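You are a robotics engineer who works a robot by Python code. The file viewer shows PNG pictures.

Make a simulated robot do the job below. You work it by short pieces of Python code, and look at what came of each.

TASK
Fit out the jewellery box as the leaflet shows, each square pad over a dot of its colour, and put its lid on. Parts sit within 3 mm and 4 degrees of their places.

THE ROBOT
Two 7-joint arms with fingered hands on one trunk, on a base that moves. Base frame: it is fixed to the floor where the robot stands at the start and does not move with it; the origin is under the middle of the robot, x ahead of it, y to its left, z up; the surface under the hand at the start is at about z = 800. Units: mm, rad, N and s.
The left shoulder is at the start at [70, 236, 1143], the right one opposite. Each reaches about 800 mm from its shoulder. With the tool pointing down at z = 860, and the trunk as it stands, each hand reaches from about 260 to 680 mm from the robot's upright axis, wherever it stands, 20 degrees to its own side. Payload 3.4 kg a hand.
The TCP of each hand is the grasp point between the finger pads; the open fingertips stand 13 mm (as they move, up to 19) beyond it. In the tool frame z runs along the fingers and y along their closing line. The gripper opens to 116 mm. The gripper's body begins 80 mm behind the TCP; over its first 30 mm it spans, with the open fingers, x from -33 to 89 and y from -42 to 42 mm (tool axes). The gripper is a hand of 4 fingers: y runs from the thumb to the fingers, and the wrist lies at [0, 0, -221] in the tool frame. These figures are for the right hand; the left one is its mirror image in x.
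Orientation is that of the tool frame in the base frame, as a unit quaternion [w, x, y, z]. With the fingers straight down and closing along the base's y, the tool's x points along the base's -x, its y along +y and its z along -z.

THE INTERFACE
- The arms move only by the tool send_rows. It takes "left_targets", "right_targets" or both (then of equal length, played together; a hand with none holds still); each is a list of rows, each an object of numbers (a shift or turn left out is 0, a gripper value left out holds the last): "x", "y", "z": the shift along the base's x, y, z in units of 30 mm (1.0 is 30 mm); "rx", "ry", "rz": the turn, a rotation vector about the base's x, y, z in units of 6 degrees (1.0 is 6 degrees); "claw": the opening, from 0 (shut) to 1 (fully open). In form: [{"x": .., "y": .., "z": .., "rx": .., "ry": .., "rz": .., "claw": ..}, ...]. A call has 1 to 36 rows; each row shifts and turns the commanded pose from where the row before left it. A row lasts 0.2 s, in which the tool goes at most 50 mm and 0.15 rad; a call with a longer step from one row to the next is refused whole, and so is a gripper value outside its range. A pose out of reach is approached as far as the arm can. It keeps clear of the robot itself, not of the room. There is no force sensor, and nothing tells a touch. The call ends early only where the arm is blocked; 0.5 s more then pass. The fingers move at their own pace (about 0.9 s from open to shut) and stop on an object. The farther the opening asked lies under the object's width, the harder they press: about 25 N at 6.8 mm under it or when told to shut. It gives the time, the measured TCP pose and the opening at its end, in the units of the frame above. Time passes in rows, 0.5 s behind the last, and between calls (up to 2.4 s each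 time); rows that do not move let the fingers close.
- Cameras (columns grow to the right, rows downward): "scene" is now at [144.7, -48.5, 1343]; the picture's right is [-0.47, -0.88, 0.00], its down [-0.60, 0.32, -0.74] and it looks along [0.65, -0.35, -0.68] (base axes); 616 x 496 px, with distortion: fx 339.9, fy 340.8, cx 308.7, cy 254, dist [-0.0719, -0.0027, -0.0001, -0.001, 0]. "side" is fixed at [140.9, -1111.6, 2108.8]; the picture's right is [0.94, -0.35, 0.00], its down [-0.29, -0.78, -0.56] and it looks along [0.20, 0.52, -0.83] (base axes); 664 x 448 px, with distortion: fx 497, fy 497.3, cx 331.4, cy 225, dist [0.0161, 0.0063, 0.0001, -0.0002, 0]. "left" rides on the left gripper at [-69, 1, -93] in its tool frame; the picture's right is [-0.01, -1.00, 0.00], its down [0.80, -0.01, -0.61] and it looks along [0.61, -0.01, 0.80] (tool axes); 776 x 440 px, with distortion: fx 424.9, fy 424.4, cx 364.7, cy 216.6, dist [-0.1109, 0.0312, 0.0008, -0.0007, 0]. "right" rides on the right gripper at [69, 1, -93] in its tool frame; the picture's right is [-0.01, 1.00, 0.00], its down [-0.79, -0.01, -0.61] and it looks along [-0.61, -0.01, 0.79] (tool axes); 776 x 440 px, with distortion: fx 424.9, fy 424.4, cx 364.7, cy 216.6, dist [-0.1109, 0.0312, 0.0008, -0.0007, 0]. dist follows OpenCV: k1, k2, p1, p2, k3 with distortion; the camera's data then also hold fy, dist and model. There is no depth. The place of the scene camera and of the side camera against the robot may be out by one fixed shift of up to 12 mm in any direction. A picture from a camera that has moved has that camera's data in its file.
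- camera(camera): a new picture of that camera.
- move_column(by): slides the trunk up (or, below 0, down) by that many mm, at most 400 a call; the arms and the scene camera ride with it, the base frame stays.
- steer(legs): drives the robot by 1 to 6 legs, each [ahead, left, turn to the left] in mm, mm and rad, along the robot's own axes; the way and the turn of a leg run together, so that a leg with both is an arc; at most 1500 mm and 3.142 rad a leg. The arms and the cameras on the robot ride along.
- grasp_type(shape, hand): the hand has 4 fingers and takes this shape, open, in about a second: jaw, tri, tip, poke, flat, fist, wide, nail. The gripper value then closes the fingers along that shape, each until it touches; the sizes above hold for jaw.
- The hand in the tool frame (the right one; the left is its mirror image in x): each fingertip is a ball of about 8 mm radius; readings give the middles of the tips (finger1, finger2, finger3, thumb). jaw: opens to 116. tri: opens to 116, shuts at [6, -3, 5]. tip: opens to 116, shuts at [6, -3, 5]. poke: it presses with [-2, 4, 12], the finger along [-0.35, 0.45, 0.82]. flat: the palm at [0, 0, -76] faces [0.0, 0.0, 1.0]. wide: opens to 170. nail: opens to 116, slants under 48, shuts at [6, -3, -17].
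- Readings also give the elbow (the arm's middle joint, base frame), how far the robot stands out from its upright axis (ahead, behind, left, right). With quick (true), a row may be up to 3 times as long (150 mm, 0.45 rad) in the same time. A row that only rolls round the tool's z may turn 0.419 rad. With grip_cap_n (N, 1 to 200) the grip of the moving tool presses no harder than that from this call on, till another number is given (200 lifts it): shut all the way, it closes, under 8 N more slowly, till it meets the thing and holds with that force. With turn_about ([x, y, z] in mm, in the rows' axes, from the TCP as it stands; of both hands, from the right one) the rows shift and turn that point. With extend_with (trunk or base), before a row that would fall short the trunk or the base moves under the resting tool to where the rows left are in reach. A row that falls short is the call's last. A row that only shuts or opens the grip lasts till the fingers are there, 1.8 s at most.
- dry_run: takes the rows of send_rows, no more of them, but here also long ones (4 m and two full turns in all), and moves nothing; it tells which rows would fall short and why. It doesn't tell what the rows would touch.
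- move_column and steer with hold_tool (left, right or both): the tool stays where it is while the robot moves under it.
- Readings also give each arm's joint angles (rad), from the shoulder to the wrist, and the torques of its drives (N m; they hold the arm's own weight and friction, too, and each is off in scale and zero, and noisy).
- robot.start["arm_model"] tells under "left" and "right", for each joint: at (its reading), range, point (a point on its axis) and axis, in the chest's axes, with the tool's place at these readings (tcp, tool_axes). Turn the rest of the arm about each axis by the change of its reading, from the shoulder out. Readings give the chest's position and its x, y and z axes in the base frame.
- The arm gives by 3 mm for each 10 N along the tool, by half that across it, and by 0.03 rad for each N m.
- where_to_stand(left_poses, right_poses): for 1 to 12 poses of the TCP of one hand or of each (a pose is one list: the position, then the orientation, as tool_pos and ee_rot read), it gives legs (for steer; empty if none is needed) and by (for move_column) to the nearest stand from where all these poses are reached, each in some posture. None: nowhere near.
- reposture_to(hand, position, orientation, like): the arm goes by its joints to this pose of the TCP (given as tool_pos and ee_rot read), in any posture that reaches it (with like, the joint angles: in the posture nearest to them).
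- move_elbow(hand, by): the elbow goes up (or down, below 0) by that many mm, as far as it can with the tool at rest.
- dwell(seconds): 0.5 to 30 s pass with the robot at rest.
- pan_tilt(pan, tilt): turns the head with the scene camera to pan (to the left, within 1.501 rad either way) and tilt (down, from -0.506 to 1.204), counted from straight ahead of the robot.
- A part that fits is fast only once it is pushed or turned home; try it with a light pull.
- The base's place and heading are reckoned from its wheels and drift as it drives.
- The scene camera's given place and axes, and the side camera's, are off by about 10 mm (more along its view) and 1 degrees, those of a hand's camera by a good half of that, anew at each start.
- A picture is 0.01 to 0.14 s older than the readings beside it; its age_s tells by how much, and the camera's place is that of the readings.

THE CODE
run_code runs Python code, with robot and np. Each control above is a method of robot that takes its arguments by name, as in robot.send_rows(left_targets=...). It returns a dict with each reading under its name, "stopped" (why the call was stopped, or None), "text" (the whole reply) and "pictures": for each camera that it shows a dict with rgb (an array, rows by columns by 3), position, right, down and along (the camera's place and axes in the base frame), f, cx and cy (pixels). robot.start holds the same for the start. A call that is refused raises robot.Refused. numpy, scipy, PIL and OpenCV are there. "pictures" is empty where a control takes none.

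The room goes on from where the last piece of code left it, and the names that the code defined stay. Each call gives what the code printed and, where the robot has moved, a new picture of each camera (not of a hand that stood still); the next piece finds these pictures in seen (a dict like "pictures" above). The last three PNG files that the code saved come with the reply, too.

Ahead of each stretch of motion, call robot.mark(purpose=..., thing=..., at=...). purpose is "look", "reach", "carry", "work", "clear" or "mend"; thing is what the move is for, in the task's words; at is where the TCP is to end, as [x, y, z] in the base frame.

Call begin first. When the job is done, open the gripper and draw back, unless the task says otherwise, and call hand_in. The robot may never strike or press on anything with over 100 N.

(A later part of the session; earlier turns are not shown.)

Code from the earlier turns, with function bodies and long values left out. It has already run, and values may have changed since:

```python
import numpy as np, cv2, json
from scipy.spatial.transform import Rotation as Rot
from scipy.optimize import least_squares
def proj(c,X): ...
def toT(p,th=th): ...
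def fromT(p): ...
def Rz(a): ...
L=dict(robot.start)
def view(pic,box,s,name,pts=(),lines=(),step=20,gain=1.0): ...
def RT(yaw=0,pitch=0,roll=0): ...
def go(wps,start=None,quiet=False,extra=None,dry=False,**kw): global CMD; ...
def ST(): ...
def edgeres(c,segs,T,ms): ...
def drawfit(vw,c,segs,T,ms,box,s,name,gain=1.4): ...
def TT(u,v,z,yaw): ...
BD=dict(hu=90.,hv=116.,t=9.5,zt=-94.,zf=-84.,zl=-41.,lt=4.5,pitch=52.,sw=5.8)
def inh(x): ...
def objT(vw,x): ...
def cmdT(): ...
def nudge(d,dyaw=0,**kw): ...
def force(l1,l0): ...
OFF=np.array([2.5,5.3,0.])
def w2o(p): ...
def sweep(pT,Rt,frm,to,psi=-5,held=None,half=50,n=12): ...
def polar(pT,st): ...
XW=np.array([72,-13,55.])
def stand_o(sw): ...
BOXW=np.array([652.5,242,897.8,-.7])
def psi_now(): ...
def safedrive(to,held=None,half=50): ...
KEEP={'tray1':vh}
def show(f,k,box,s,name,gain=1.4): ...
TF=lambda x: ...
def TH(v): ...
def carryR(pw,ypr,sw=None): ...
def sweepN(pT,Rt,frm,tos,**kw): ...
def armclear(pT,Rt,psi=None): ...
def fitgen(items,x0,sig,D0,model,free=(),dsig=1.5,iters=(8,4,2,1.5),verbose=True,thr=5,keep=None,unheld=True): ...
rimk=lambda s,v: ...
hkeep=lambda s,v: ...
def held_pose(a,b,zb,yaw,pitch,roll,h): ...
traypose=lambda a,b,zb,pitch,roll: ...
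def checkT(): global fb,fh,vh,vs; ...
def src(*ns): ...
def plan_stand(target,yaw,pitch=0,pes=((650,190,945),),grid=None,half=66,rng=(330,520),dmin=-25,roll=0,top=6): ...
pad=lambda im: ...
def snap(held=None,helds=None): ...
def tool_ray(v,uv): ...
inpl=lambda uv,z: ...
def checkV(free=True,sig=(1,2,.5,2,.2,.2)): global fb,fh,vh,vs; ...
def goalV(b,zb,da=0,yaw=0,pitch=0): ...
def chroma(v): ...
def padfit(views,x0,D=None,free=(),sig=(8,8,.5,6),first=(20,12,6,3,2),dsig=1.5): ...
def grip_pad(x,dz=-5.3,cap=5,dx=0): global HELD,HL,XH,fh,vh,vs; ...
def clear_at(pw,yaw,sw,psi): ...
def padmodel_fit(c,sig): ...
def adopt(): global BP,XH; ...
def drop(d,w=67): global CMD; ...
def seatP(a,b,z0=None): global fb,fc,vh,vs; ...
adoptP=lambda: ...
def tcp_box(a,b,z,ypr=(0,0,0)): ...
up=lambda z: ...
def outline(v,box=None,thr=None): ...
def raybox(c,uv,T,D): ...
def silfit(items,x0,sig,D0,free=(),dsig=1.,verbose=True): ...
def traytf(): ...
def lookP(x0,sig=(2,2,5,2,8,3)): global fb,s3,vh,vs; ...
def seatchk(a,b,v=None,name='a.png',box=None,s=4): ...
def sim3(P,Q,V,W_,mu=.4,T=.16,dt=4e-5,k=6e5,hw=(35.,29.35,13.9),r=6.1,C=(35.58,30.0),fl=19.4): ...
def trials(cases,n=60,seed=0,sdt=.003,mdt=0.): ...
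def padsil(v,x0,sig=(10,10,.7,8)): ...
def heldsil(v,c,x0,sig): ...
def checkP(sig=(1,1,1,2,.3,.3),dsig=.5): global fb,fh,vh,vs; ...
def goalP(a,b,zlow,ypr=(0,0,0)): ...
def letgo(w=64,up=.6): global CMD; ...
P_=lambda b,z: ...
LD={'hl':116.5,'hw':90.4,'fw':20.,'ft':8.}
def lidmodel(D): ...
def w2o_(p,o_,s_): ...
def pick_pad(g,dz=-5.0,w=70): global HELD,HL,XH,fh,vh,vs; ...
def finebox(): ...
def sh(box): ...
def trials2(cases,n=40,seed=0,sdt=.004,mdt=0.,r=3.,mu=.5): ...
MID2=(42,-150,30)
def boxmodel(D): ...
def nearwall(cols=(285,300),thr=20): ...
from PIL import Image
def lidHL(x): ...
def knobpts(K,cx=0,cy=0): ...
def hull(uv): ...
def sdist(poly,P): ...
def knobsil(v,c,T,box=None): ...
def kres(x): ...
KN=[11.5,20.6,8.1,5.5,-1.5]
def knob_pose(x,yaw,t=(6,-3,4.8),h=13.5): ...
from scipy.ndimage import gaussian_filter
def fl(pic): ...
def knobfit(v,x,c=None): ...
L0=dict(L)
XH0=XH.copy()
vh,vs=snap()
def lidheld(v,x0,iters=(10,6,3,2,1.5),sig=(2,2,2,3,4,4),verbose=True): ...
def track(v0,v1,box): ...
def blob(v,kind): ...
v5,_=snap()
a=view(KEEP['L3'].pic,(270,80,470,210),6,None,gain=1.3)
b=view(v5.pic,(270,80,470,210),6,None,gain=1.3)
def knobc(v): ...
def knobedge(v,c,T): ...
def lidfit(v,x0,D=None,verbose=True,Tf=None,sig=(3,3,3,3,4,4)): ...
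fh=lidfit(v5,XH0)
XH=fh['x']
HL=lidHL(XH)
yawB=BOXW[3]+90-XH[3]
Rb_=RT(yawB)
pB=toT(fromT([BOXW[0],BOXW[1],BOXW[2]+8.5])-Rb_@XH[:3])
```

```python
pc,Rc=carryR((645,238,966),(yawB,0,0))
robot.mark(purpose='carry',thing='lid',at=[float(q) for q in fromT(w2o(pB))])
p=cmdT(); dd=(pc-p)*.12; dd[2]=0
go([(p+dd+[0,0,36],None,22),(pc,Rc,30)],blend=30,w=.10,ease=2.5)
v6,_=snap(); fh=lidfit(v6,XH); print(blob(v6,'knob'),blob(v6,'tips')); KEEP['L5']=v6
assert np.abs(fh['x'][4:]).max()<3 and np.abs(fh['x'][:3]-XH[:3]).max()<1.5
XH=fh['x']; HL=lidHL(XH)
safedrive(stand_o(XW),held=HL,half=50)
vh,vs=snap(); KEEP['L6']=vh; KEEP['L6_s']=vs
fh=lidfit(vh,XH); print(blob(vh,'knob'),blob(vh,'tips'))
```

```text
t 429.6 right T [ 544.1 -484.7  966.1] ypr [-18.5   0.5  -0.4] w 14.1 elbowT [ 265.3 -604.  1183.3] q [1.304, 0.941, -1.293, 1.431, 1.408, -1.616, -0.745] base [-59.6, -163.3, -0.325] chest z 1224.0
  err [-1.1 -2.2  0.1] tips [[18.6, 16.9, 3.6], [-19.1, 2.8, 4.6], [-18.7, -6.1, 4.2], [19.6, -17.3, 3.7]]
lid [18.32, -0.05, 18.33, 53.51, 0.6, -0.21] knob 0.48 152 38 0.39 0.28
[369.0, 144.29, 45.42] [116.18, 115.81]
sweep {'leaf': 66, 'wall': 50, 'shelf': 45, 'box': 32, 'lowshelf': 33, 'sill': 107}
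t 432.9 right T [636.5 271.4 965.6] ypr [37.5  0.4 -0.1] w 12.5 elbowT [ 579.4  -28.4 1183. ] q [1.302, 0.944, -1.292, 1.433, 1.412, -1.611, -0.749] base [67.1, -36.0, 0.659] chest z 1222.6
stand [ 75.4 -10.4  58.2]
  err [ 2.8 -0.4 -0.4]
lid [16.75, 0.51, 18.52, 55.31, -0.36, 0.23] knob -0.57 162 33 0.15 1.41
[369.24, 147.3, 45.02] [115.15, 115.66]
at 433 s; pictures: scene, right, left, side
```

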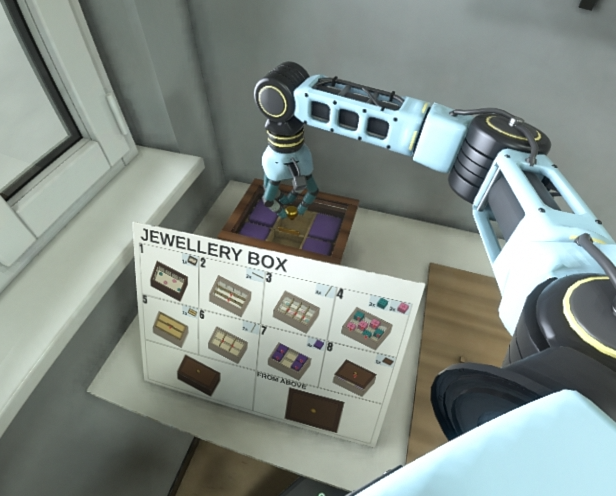

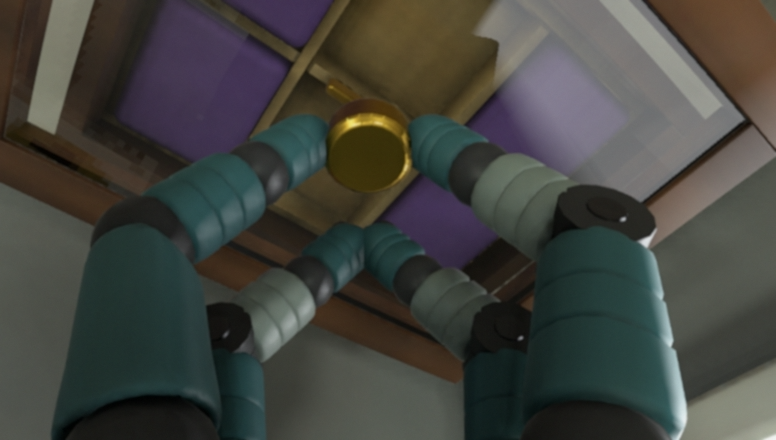

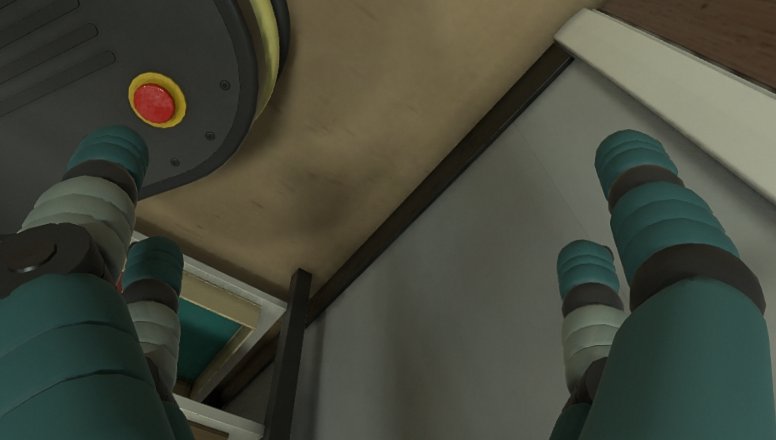

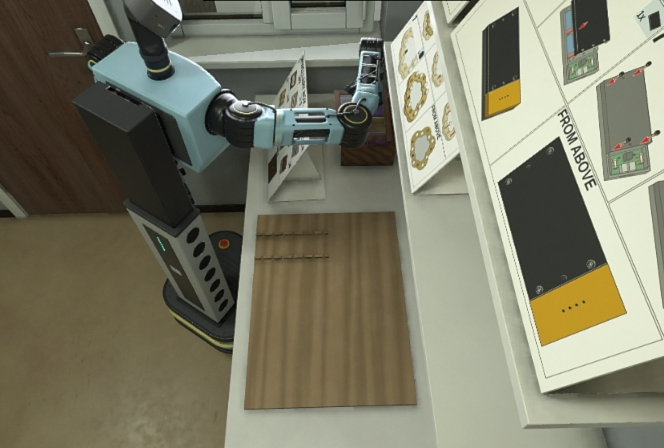

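```python
show(fh,0,(0,0,776,440),2,'/tmp/a.png',1.7)
view(vs.pic,(200,150,380,290),8,'/tmp/b.png',gain=1.6)
a=view(KEEP['L5'].pic,(290,80,450,210),6,None,gain=1.5); b=view(vh.pic,(290,80,450,210),6,None,gain=1.5); Image.fromarray(np.vstack([a,b])).save('/tmp/c.png')
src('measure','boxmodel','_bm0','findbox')
```

```text
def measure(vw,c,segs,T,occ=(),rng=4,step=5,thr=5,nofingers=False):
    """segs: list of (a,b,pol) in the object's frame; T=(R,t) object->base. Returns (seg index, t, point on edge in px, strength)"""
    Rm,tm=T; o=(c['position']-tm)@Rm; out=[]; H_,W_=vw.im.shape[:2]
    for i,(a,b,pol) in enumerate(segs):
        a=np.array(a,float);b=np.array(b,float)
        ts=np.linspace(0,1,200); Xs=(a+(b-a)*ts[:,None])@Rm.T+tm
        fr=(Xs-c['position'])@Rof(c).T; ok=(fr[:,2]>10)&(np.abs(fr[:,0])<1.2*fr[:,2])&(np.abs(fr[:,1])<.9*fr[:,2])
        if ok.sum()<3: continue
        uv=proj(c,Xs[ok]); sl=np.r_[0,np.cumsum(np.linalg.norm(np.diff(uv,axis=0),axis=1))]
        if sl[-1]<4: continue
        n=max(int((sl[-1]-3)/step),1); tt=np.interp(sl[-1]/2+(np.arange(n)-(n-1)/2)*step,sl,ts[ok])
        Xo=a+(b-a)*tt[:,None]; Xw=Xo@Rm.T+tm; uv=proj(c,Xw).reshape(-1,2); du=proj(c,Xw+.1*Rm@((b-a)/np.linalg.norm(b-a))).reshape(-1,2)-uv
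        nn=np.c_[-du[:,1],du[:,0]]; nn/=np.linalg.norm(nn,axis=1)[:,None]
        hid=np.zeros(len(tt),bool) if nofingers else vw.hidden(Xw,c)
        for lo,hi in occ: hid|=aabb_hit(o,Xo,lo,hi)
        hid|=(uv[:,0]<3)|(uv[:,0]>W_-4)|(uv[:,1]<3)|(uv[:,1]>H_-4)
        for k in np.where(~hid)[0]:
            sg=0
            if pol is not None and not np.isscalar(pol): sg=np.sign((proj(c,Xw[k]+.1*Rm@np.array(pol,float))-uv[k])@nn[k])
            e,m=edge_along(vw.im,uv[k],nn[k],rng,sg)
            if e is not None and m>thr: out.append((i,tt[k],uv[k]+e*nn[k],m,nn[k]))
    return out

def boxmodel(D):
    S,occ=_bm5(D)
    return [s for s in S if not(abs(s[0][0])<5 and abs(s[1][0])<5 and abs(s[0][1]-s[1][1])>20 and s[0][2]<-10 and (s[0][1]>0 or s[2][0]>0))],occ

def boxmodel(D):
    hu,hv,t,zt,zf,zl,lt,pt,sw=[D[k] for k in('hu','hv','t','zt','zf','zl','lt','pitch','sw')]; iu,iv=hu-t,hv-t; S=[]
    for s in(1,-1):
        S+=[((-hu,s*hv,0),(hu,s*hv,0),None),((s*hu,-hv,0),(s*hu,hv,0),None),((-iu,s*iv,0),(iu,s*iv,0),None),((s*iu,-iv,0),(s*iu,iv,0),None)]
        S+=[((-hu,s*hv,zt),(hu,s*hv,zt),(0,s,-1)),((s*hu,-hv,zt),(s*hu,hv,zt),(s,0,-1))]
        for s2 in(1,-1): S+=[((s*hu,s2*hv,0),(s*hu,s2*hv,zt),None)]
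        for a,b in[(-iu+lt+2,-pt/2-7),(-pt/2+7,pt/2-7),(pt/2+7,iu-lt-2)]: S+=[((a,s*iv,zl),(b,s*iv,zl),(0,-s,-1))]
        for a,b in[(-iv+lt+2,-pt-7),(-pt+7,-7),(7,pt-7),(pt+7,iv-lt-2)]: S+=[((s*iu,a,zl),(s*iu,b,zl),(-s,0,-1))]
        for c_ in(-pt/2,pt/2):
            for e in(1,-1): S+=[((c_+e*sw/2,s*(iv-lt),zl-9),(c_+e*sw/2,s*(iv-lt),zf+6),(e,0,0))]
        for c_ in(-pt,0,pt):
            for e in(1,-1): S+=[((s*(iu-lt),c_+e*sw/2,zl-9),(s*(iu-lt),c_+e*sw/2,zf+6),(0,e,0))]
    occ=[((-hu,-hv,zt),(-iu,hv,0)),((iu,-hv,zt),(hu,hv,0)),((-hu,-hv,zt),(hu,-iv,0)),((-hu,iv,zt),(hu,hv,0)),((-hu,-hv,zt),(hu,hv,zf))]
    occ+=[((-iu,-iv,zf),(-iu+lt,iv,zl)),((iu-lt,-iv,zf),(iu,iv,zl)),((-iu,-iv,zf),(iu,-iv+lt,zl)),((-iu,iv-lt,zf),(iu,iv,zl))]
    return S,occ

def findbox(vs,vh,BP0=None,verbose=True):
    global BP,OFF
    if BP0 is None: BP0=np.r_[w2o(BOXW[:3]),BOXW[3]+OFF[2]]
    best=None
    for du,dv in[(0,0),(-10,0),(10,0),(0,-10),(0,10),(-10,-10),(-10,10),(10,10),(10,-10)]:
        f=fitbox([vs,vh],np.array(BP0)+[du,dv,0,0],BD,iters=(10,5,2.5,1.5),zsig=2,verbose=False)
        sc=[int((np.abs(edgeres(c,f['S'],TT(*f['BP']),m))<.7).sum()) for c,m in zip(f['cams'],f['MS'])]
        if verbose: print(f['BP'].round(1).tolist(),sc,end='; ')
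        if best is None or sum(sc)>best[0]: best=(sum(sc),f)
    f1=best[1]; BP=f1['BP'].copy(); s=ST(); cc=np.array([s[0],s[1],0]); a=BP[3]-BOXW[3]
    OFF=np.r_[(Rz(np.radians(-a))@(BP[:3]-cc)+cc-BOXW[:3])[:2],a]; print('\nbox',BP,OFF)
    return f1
at 433 s; pictures: a.png, b.png, c.png
```

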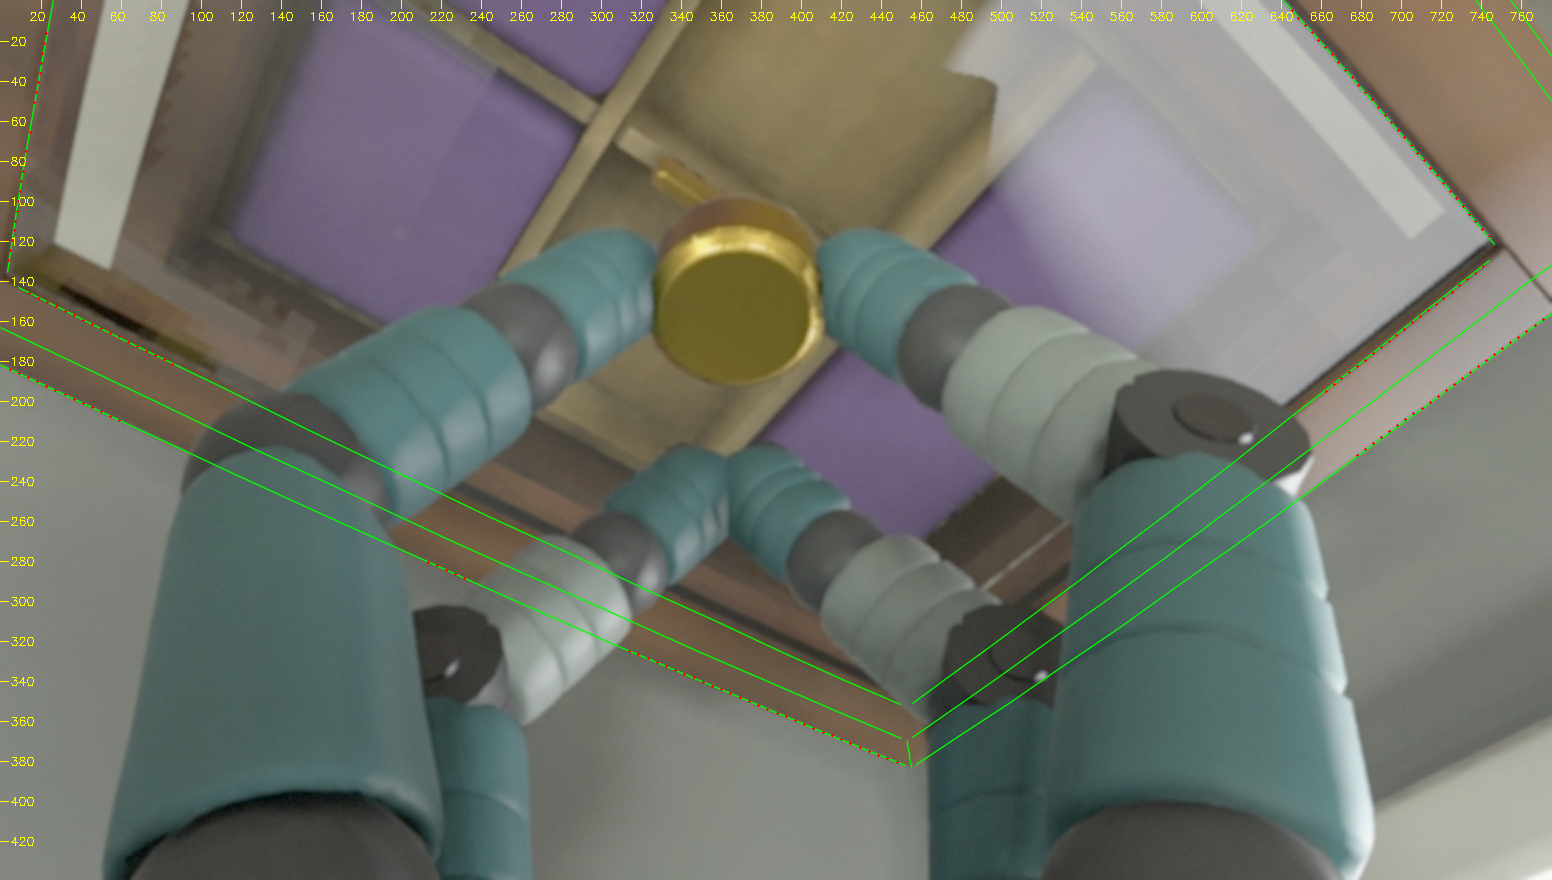

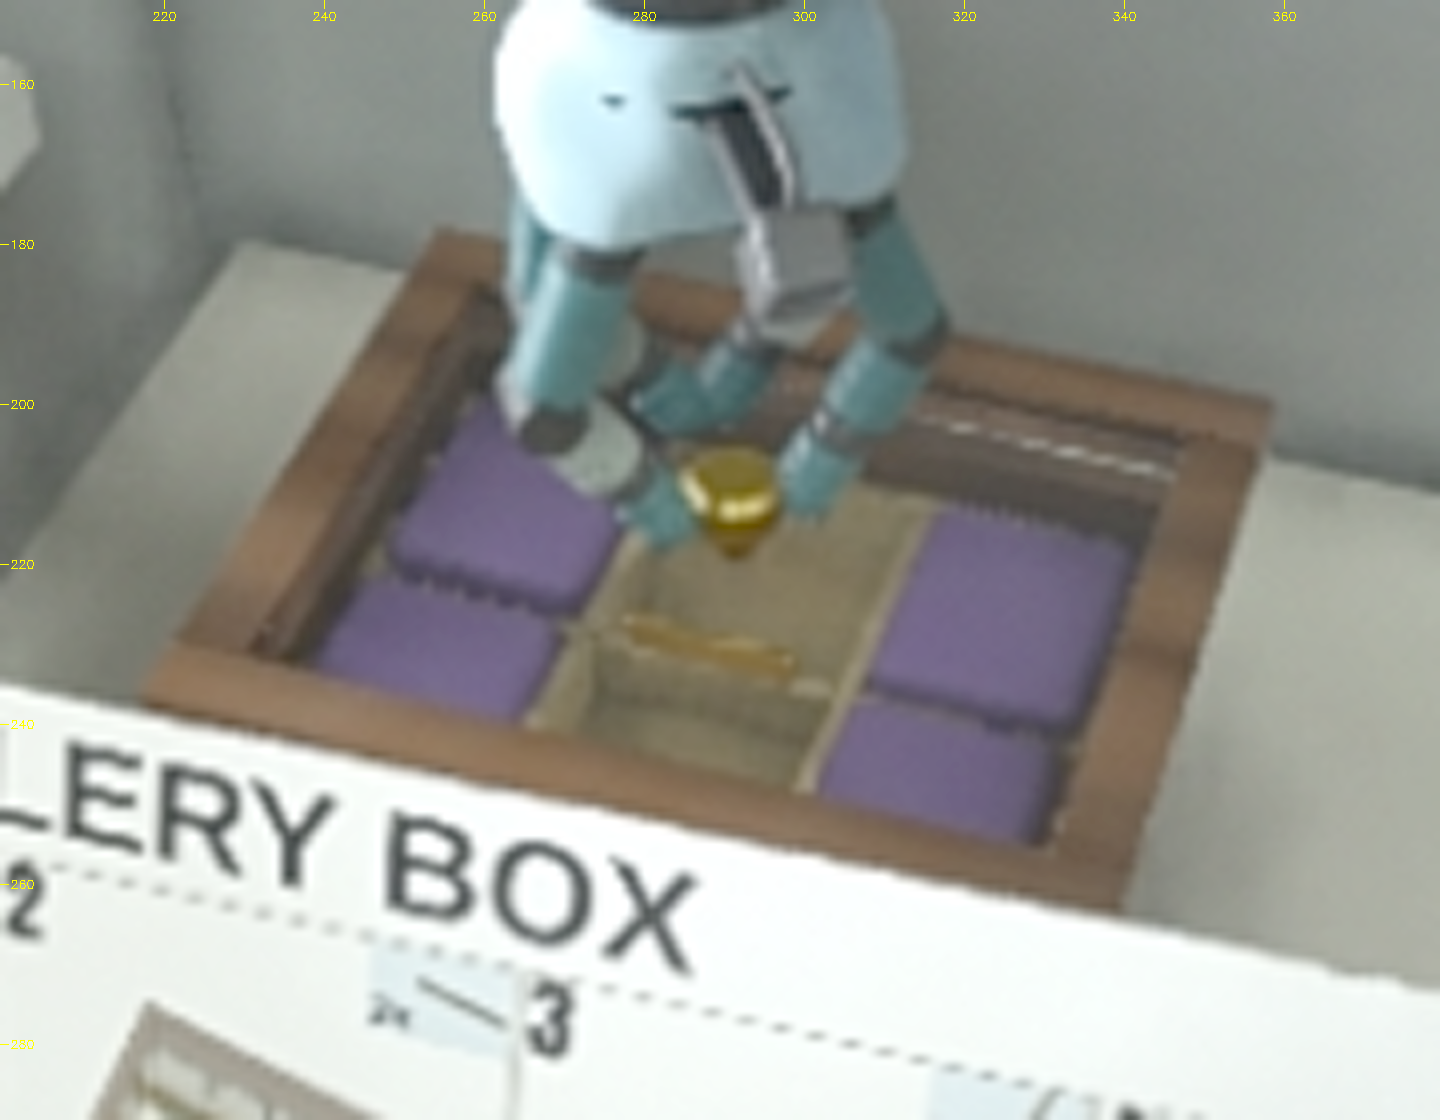

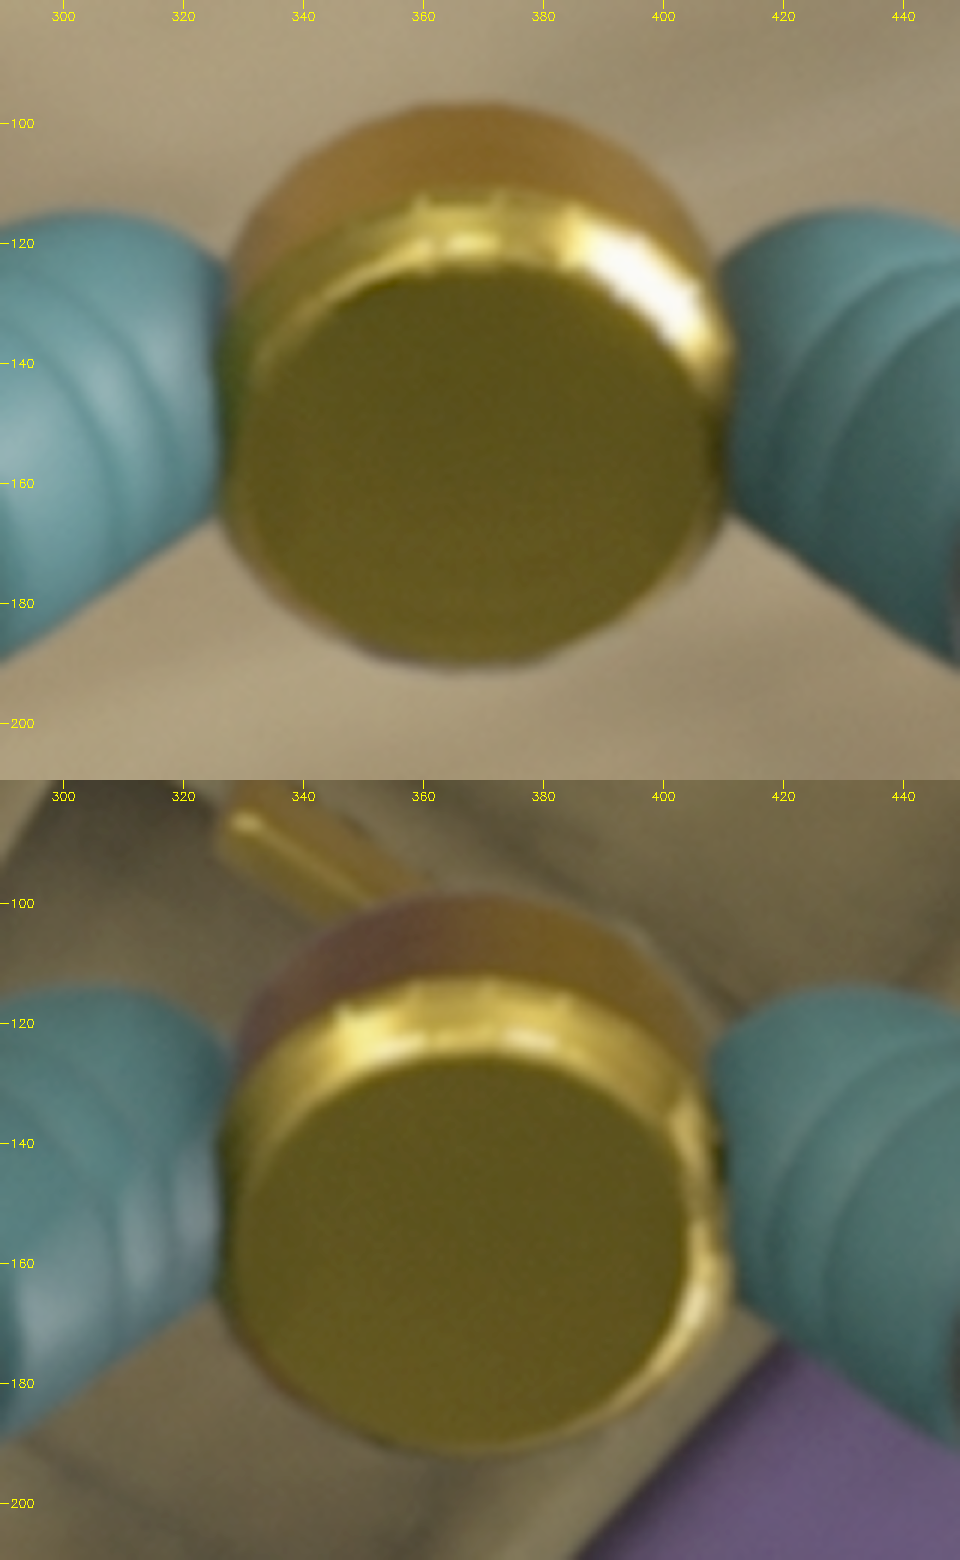

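```python
x5=lidfit(KEEP['L5'],XH)['x']; Ri,ti=inh(x5); KC=Ri@[0,0,14.3]+ti+[-.3,0,0]; print(KC)
def xk(y):
    x=np.r_[0,0,0,y[3:6]]; Ri,_=inh(x); x[:3]=y[:3]-Ri@[0,0,14.3]; return x
def lidfit2(v,x0,ks=(.25,.2,.3),verbose=True,outer=False):
    f=fitgen([(v,v.cam(),lambda y:objT(v,xk(y)))],np.r_[KC,x0[3:]],np.r_[np.array(ks)*2,4,4,4],LD,lidmodel,iters=(8,5,3,2,1.5),verbose=verbose,
        keep=lambda s,v:s[0][2]==0 and s[1][2]==0 and (not outer or abs(s[0][0])>110 or abs(s[0][1])>85))
    f['xh']=xk(f['x']); return f
fh=lidfit2(vh,XH); print(fh['xh']); f_=lidfit2(vh,XH,outer=True); print(f_['xh'])
XH=fh['xh']
def lidocc(v,xh,bp):
    Ro,to=objT(v,xh); Rb2,tb=TT(*bp); o=Rb2.T@(to-tb); hu,hv=90.4,116.5; iu,iv=hu-21,hv-21
    B=[((-hu,-hv),(-iu,hv)),((iu,-hv),(hu,hv)),((-hu,-hv),(hu,-iv)),((-hu,iv),(hu,hv))]
    return [((a[0]+o[0],a[1]+o[1],o[2]-13),(b[0]+o[0],b[1]+o[1],o[2])) for a,b in B]+[((o[0]-13,o[1]-13,o[2]),(o[0]+13,o[1]+13,o[2]+22))]
BP0=np.r_[w2o(BOXW[:3]),BOXW[3]+OFF[2]]; print('expected',BP0)
S,occ=boxmodel(BD)
for s in S: print(np.round(s[0],1).tolist(),np.round(s[1],1).tolist(),s[2])
drawfit(vh,vh.cam(),[s for s in S if s[0][2]>-30 and s[1][2]>-30],TT(*BP0),[],(0,0,776,440),2,'/tmp/a.png',1.7);
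```

```text
lid [18.32, -0.04, 18.33, 53.51, 0.6, -0.21] knob 0.46 152 38 0.42 0.31
[18.   0.1  4. ]
fit [17.52, -0.0, 4.97, 54.98, -0.86, 0.27] {} [152] [0.4]
[17.5  0.2 19.3 55.  -0.9  0.3]
fit [17.63, 0.14, 3.69, 55.19, -0.28, 0.26] {} [74] [0.05]
[17.6  0.2 18.  55.2 -0.3  0.3]
expected [644.4 262.8 898.5   1.4]
[-90.4, 116.5, 0.0] [90.4, 116.5, 0.0] None
[90.4, -116.5, 0.0] [90.4, 116.5, 0.0] None
[-79.7, 105.8, 0.0] [79.7, 105.8, 0.0] None
[79.7, -105.8, 0.0] [79.7, 105.8, 0.0] None
[-90.4, 116.5, -96.1] [90.4, 116.5, -96.1] (0, 1, -1)
[90.4, -116.5, -96.1] [90.4, 116.5, -96.1] (1, 0, -1)
[90.4, 116.5, 0.0] [90.4, 116.5, -96.1] None
[90.4, -116.5, 0.0] [90.4, -116.5, -96.1] None
[-90.4, -116.5, 0.0] [90.4, -116.5, 0.0] None
[-90.4, -116.5, 0.0] [-90.4, 116.5, 0.0] None
[-79.7, -105.8, 0.0] [79.7, -105.8, 0.0] None
[-79.7, -105.8, 0.0] [-79.7, 105.8, 0.0] None
[-90.4, -116.5, -96.1] [90.4, -116.5, -96.1] (0, -1, -1)
[-90.4, -116.5, -96.1] [-90.4, 116.5, -96.1] (-1, 0, -1)
[-90.4, 116.5, 0.0] [-90.4, 116.5, -96.1] None
[-90.4, -116.5, 0.0] [-90.4, -116.5, -96.1] None
[73.8, -98.6, -17.5] [73.9, -44.1, -17.5] (1, 0, 0)
[78.8, -98.6, -17.5] [78.9, -44.1, -17.5] (-1, 0, 0)
[73.9, -32.1, -17.5] [74.0, 29.8, -17.5] (1, 0, 0)
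[78.9, -32.1, -17.5] [79.0, 29.7, -17.5] (-1, 0, 0)
[74.0, 41.8, -17.5] [74.1, 96.3, -17.5] (1, 0, 0)
[79.0, 41.7, -17.5] [79.1, 96.3, -17.5] (-1, 0, 0)
[5.0, 98.4, -17.5] [72.1, 98.3, -17.5] (0, 1, 0)
[2.4, 103.4, -17.5] [77.1, 103.3, -17.5] (0, -1, 0)
[-4.1, 98.4, -17.5] [-71.3, 98.5, -17.5] (0, 1, 0)
[-1.6, 103.4, -17.5] [-76.2, 103.5, -17.5] (0, -1, 0)
[2.7, -43.3, -17.5] [2.7, -98.5, -17.5] (-1, 0, 0)
[4.7, -100.5, -17.5] [71.8, -100.6, -17.5] (0, -1, 0)
[2.1, -105.5, -17.5] [76.8, -105.6, -17.5] (0, 1, 0)
[-4.4, -100.5, -17.5] [-71.6, -100.4, -17.5] (0, -1, 0)
[-1.9, -105.5, -17.5] [-76.6, -105.4, -17.5] (0, 1, 0)
[-69.7, 38.3, -17.5] [-4.7, 38.0, -17.5] (0, -1, 0)
[-69.7, 33.3, -17.5] [-4.7, 33.0, -17.5] (0, 1, 0)
[5.3, 38.0, -17.5] [70.3, 37.7, -17.5] (0, -1, 0)
[5.3, 33.0, -17.5] [70.3, 32.7, -17.5] (0, 1, 0)
[-69.8, -35.9, -17.5] [-4.8, -35.5, -17.5] (0, -1, 0)
[-69.8, -41.0, -17.5] [-4.8, -40.5, -17.5] (0, 1, 0)
[5.2, -35.4, -17.5] [70.2, -35.0, -17.5] (0, -1, 0)
[5.2, -40.5, -17.5] [70.2, -40.0, -17.5] (0, 1, 0)
at 433 s; pictures: a.png
```

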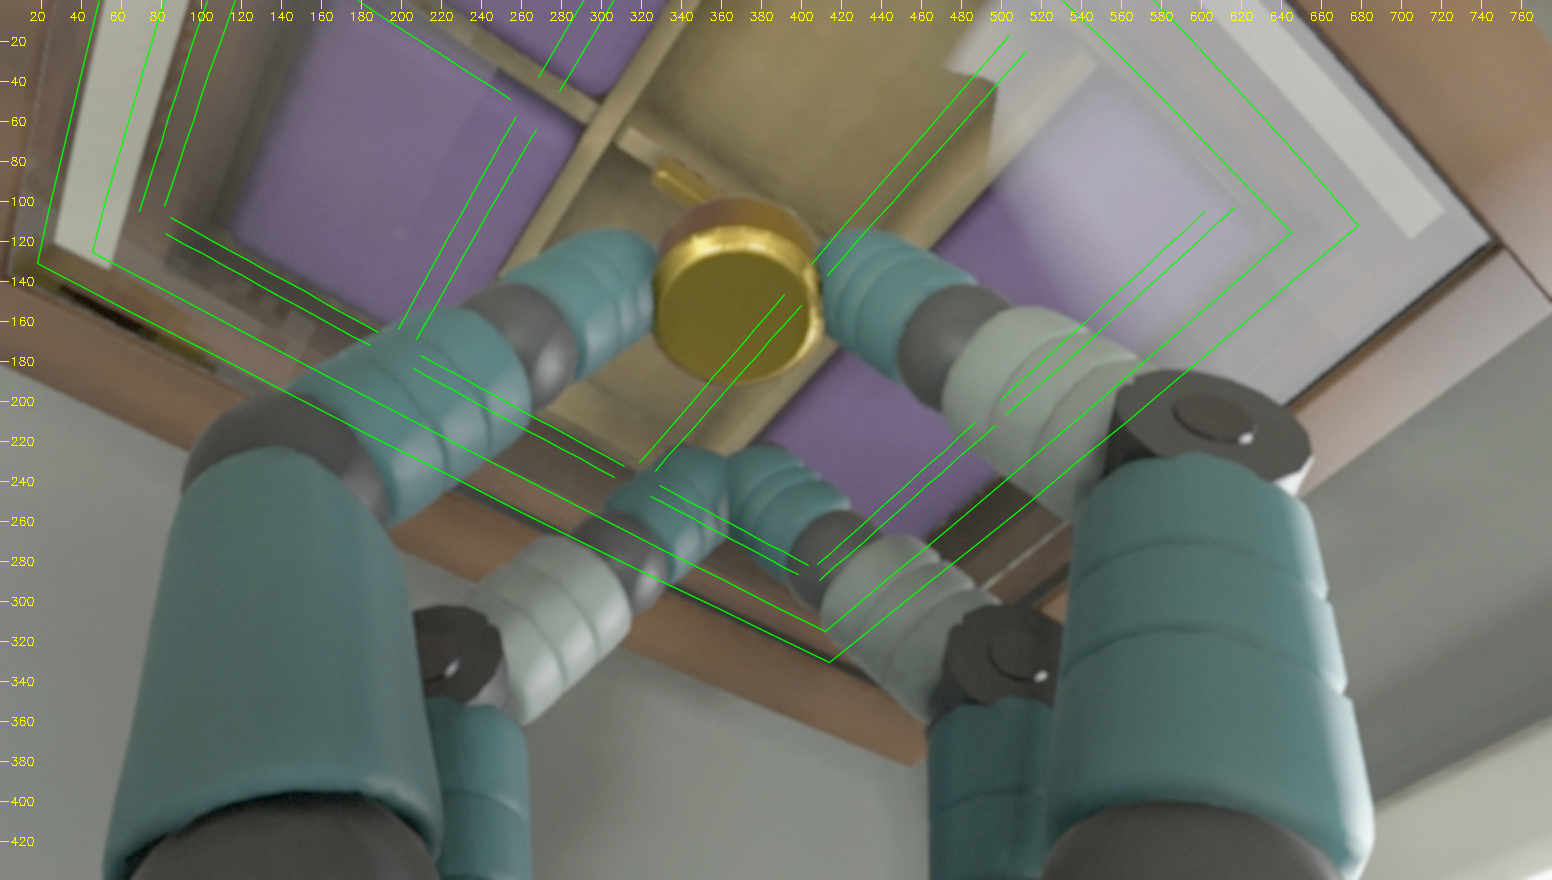

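```python
XH=f_['xh']
def boxthru(v,xh,bp0,iters=(12,7,4,2.5,1.5),sig=(8,8,2,1),verbose=True,D=None,free=()):
    oc=lidocc(v,xh,bp0)
    def model(D):
        S,occ=boxmodel(D); return [s for s in S if s[0][2]>-30 and s[1][2]>-30],occ+oc
    return fitgen([(v,v.cam(),TF)],bp0,list(sig),BD if D is None else D,model,iters=iters,verbose=verbose,thr=3,free=free)
for d in ([0,16],[3,16],[-3,16],[0,13],[0,19]):
    fb=boxthru(vh,XH,BP0+[d[0],d[1],1.5,0])
fb=boxthru(vh,XH,fb['x'],iters=(4,2.5,1.5))
show(fb,0,(0,0,776,440),2,'/tmp/a.png',1.7)
c=vh.cam(); rr=edgeres(c,fb['S'][0],TF(fb['x']),fb['MS'][0]); idx=np.array([m[0] for m in fb['MS'][0]])
for i in sorted(set(idx)): s=fb['S'][0][i]; print(np.round(s[0],1).tolist(),np.round(s[1],1).tolist(),(idx==i).sum(),np.median(rr[idx==i]).round(2),np.std(rr[idx==i]).round(2))
```

```text
fit [647.58, 277.41, 897.92, 1.64] {} [173] [0.35]
fit [647.56, 277.41, 897.94, 1.64] {} [170] [0.35]
fit [638.81, 277.14, 898.12, 1.75] {} [252] [0.37]
fit [646.21, 277.38, 897.79, 1.53] {} [160] [0.33]
fit [646.27, 277.41, 897.96, 1.61] {} [177] [0.36]
fit [646.17, 277.38, 897.69, 1.49] {} [172] [0.37]
[-90.4, 116.5, 0.0] [90.4, 116.5, 0.0] 8 -0.68 0.74
[-79.7, 105.8, 0.0] [79.7, 105.8, 0.0] 12 -0.03 0.56
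[-90.4, -116.5, 0.0] [90.4, -116.5, 0.0] 26 -0.0 0.25
[-79.7, -105.8, 0.0] [79.7, -105.8, 0.0] 9 0.01 0.42
[-79.7, -105.8, 0.0] [-79.7, 105.8, 0.0] 21 0.08 0.32
[73.9, -32.1, -17.5] [74.0, 29.8, -17.5] 1 -1.5 0.0
[2.4, 103.4, -17.5] [77.1, 103.3, -17.5] 8 -0.17 0.57
[-1.6, 103.4, -17.5] [-76.2, 103.5, -17.5] 13 0.21 0.38
[-69.7, 38.3, -17.5] [-4.7, 38.0, -17.5] 18 0.55 0.18
[-69.7, 33.3, -17.5] [-4.7, 33.0, -17.5] 13 0.04 0.58
[5.3, 38.0, -17.5] [70.3, 37.7, -17.5] 1 1.22 0.0
[5.3, 33.0, -17.5] [70.3, 32.7, -17.5] 2 0.63 0.09
[-69.8, -35.9, -17.5] [-4.8, -35.5, -17.5] 15 -0.53 0.12
[-69.8, -41.0, -17.5] [-4.8, -40.5, -17.5] 13 0.38 0.47
[5.2, -35.4, -17.5] [70.2, -35.0, -17.5] 4 -0.25 0.08
[5.2, -40.5, -17.5] [70.2, -40.0, -17.5] 8 0.07 0.1
at 433 s; pictures: a.png
```

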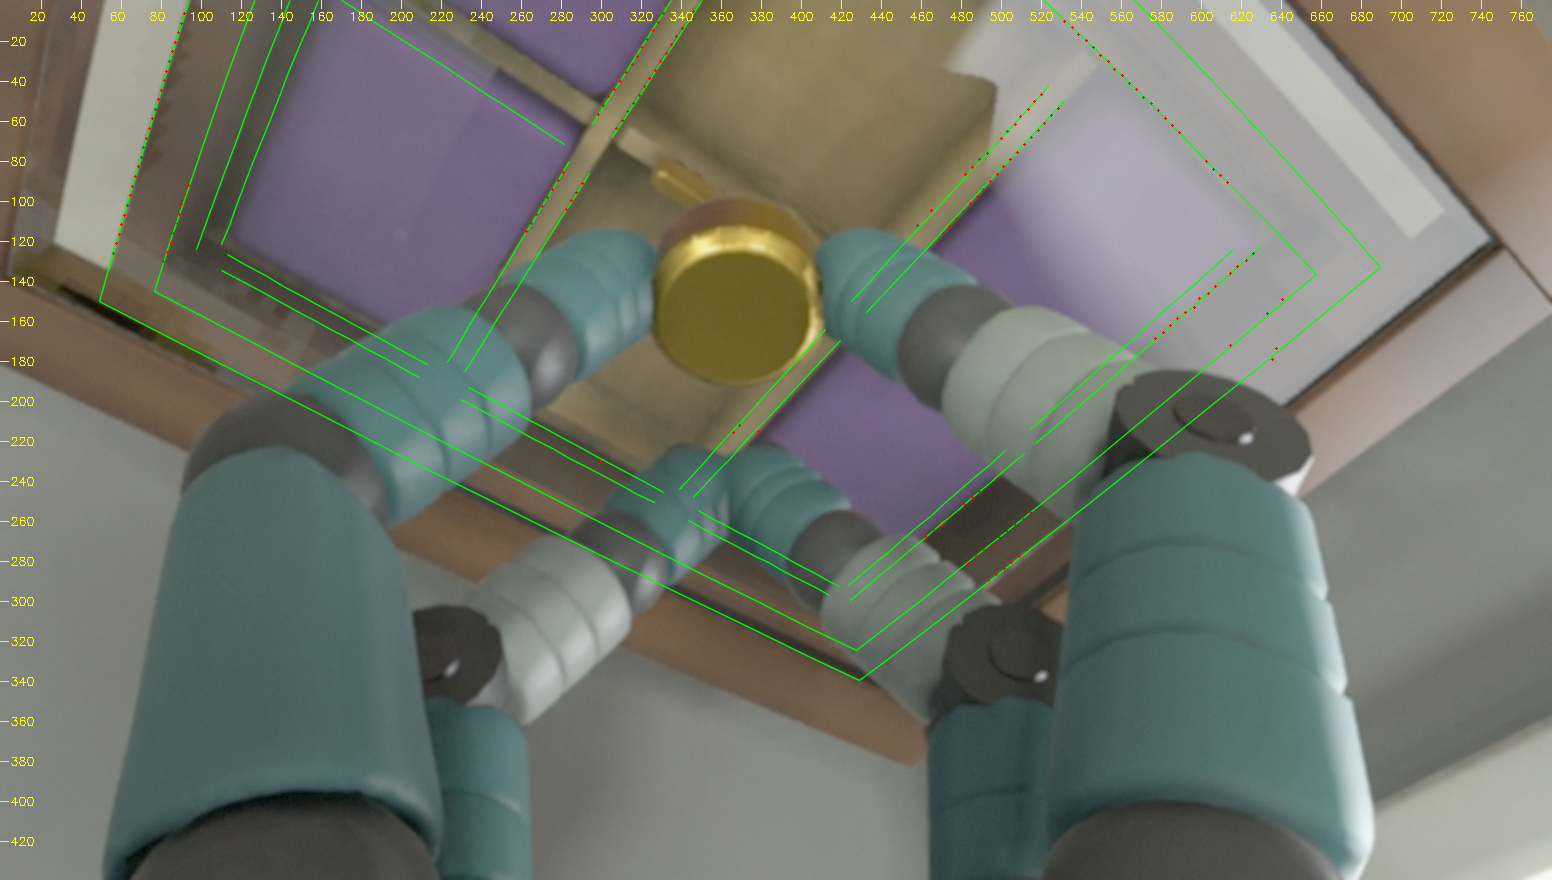

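```python
fb=boxthru(vh,XH,np.array([638.8,277.1,898.1,1.75]),iters=(4,2.5,1.5))
show(fb,0,(0,0,776,440),2,'/tmp/a.png',1.7)
def resl(f):
    v,c,Tf=f['items'][0]; rr=edgeres(c,f['S'][0],Tf(f['x']),f['MS'][0]); idx=np.array([m[0] for m in f['MS'][0]])
    for i in sorted(set(idx)): s=f['S'][0][i]; print(np.round(s[0],1).tolist(),np.round(s[1],1).tolist(),(idx==i).sum(),np.median(rr[idx==i]).round(2),np.std(rr[idx==i]).round(2))
resl(fb)
for k in('L3','L4','L5'):
    x_=lidfit(KEEP[k],XH,verbose=False)['x']; Ri,ti=inh(x_); KC0=KC.copy(); KC=Ri@[0,0,14.3]+ti; print(k,KC,x_,lidfit2(KEEP[k],x_,outer=True,verbose=False)['xh']); KC=KC0
def lidrel(v,xh,bp):
    Ro,to=objT(v,xh); Rb2,tb=TT(*bp); o=Rb2.T@(to-tb); e=Rot.from_matrix(Rb2.T@Ro@Rz(-np.pi/2)).as_euler('ZYX',degrees=True)
    return o,e
print(lidrel(vh,XH,fb['x']))
```

```text
fit [638.82, 277.09, 898.03, 1.76] {} [251] [0.3]
[-90.4, 116.5, 0.0] [90.4, 116.5, 0.0] 10 -1.17 1.21
[-79.7, 105.8, 0.0] [79.7, 105.8, 0.0] 17 -0.52 0.37
[79.7, -105.8, 0.0] [79.7, 105.8, 0.0] 14 0.58 0.28
[-90.4, -116.5, 0.0] [90.4, -116.5, 0.0] 27 0.02 0.06
[-90.4, -116.5, 0.0] [-90.4, 116.5, 0.0] 31 0.06 0.07
[-79.7, -105.8, 0.0] [79.7, -105.8, 0.0] 8 -0.22 0.4
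[-79.7, -105.8, 0.0] [-79.7, 105.8, 0.0] 7 0.1 0.24
[78.8, -98.6, -17.5] [78.9, -44.1, -17.5] 13 -0.13 0.17
[78.9, -32.1, -17.5] [79.0, 29.7, -17.5] 9 -0.01 0.12
[2.4, 103.4, -17.5] [77.1, 103.3, -17.5] 9 -0.57 0.42
[-1.6, 103.4, -17.5] [-76.2, 103.5, -17.5] 12 0.16 0.51
[2.7, -43.3, -17.5] [2.7, -98.5, -17.5] 19 0.79 0.26
[-69.7, 38.3, -17.5] [-4.7, 38.0, -17.5] 22 0.92 0.07
[-69.7, 33.3, -17.5] [-4.7, 33.0, -17.5] 12 0.52 0.64
[5.3, 33.0, -17.5] [70.3, 32.7, -17.5] 1 0.11 0.0
[-69.8, -35.9, -17.5] [-4.8, -35.5, -17.5] 12 -0.21 0.05
[-69.8, -41.0, -17.5] [-4.8, -40.5, -17.5] 10 0.76 0.19
[5.2, -35.4, -17.5] [70.2, -35.0, -17.5] 7 -0.37 0.07
[5.2, -40.5, -17.5] [70.2, -40.0, -17.5] 11 -0.13 0.18
L3 [19.  -0.1  3.7] [18.9 -0.1 18.  55.7 -0.4 -0.1] [19.  -0.1 18.3 55.4 -0.4 -0.1]
L4 [18.4  0.1  3.5] [18.4 -0.1 17.7 54.6  0.4 -0.5] [18.2 -0.1 17.8 54.7  0.4 -0.5]
L5 [17.5  0.2  5.5] [17.3  0.2 19.8 54.8 -0.6 -0.6] [17.2  0.1 18.9 54.9 -0.1 -0.6]
(array([-17. , -15.8,  50.1]), array([1. , 0.6, 0. ]))
at 433 s; pictures: a.png
```

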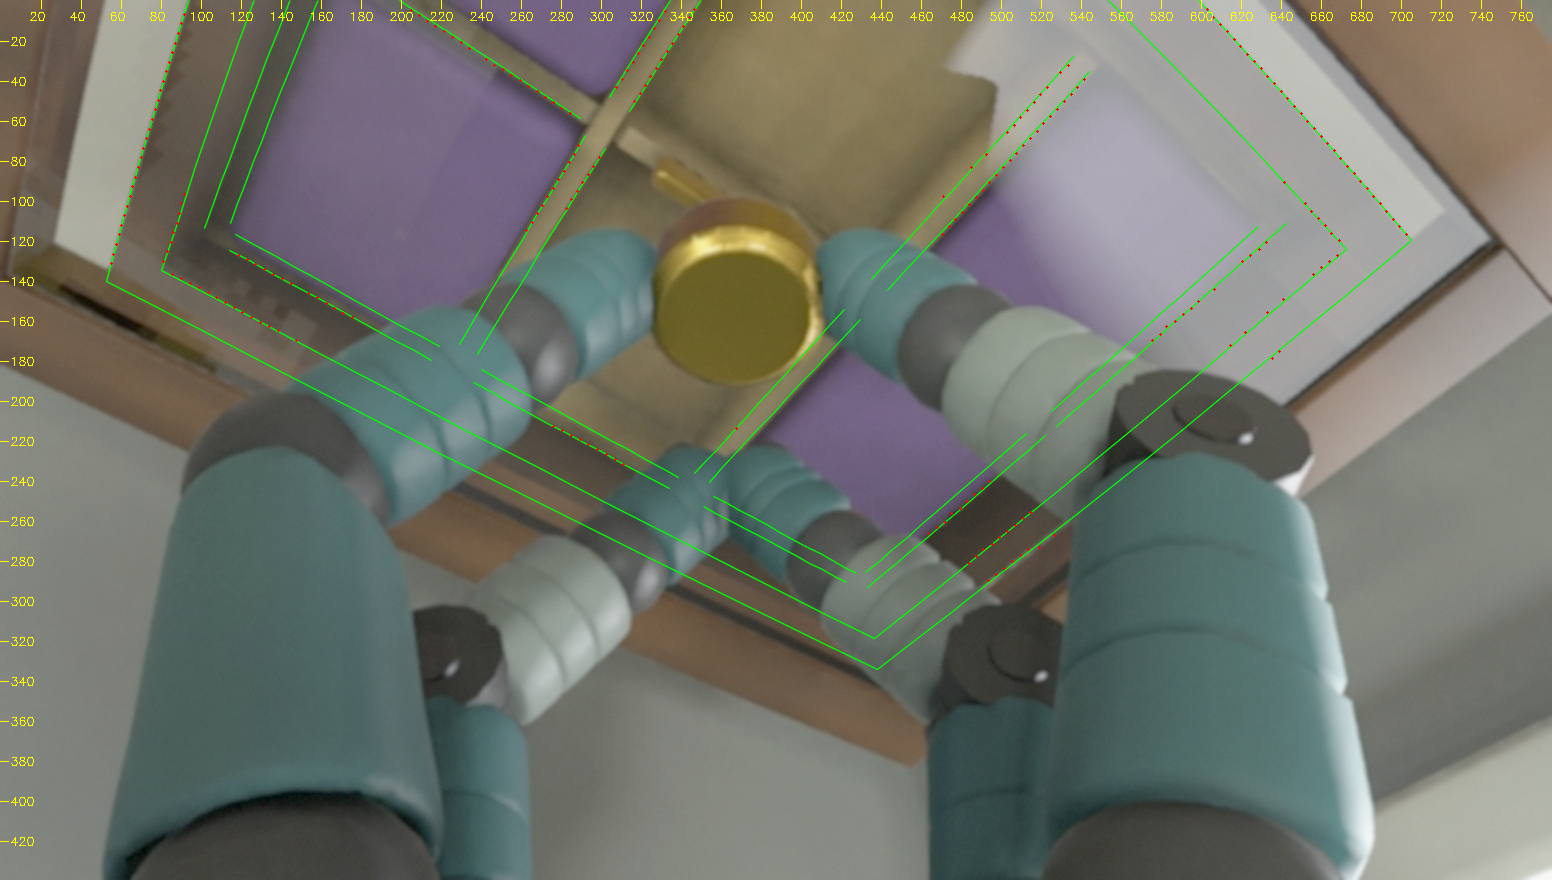

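```python
BP=fb['x'].copy(); s_=ST(); cc=np.array([s_[0],s_[1],0]); a=BP[3]-BOXW[3]; OFF=np.r_[(Rz(np.radians(-a))@(BP[:3]-cc)+cc-BOXW[:3])[:2],a]
def lidgoal(v,xh,bp,o,dy=0):
    o0,e=lidrel(v,xh,bp); R=Rz(np.radians(dy-e[0]))@v.R; Rb2,tb=TT(*bp)
    return toT(Rb2@np.array(o,float)+tb-R@xh[:3]),R
pg,Rg=lidgoal(vh,XH,BP,(0,0,19.5)); print(pg,armclear(pg,Rg),polar(pg,ST()))
robot.mark(purpose='carry',thing='lid',at=[float(q) for q in fromT(pg-[0,0,11])])
go([(pg+[0,0,14],Rg,12),(pg,Rg,7)],blend=10)
vh,vs=snap(); KEEP['L7']=vh; KEEP['L7_s']=vs; LA=dict(L)
fh=lidfit2(vh,XH,outer=True); XH=fh['xh']
fb=boxthru(vh,XH,BP,iters=(8,5,3,2,1.5)); resl(fb); print(lidrel(vh,XH,fb['x']))
show(fb,0,(0,0,776,440),2,'/tmp/a.png',1.7); show(fh,0,(0,0,776,440),2,'/tmp/b.png',1.7)
```

```text
[653.2 287.5 935.4] (array([ 571.,   -5., 1170.]), {'leaf': 77, 'wall': 132, 'shelf': 74}) (500, -11)
t 434.4 right T [655.2 287.  934.6] ypr [36.7  0.6 -0. ] w 12.5 elbowT [ 573.7   -5.6 1168.2] q [1.272, 0.853, -1.304, 1.258, 1.381, -1.555, -0.815] base [67.1, -36.0, 0.659] chest z 1222.6
  err [ 1.9 -0.5 -0.8] tips [[18.6, 16.9, 3.6], [-19.1, 2.8, 4.6], [-18.7, -6.1, 4.2], [19.6, -17.3, 3.7]]
fit [17.48, 0.17, 3.89, 55.32, -0.47, 0.13] {} [73] [0.08]
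fit [638.31, 277.5, 898.33, 1.73] {} [138] [0.35]
[78.8, -98.6, -17.5] [78.9, -44.1, -17.5] 7 -0.12 0.35
[73.9, -32.1, -17.5] [74.0, 29.8, -17.5] 1 1.56 0.0
[78.9, -32.1, -17.5] [79.0, 29.7, -17.5] 10 0.29 0.12
[2.4, 103.4, -17.5] [77.1, 103.3, -17.5] 9 0.02 0.39
[-1.6, 103.4, -17.5] [-76.2, 103.5, -17.5] 3 0.5 0.1
[2.7, -43.3, -17.5] [2.7, -98.5, -17.5] 6 1.27 0.15
[4.7, -100.5, -17.5] [71.8, -100.6, -17.5] 6 0.15 1.04
[-69.7, 38.3, -17.5] [-4.7, 38.0, -17.5] 31 0.2 0.2
[-69.7, 33.3, -17.5] [-4.7, 33.0, -17.5] 16 -0.71 0.51
[5.3, 33.0, -17.5] [70.3, 32.7, -17.5] 1 -1.51 0.0
[-69.8, -35.9, -17.5] [-4.8, -35.5, -17.5] 2 0.47 0.16
[5.2, -35.4, -17.5] [70.2, -35.0, -17.5] 21 0.34 0.2
[5.2, -40.5, -17.5] [70.2, -40.0, -17.5] 25 -0.27 0.13
(array([ 0.6, -0.3, 19.1]), array([0.3, 0.7, 0.1]))
at 434 s; pictures: scene, right, side, a.png, b.png
```

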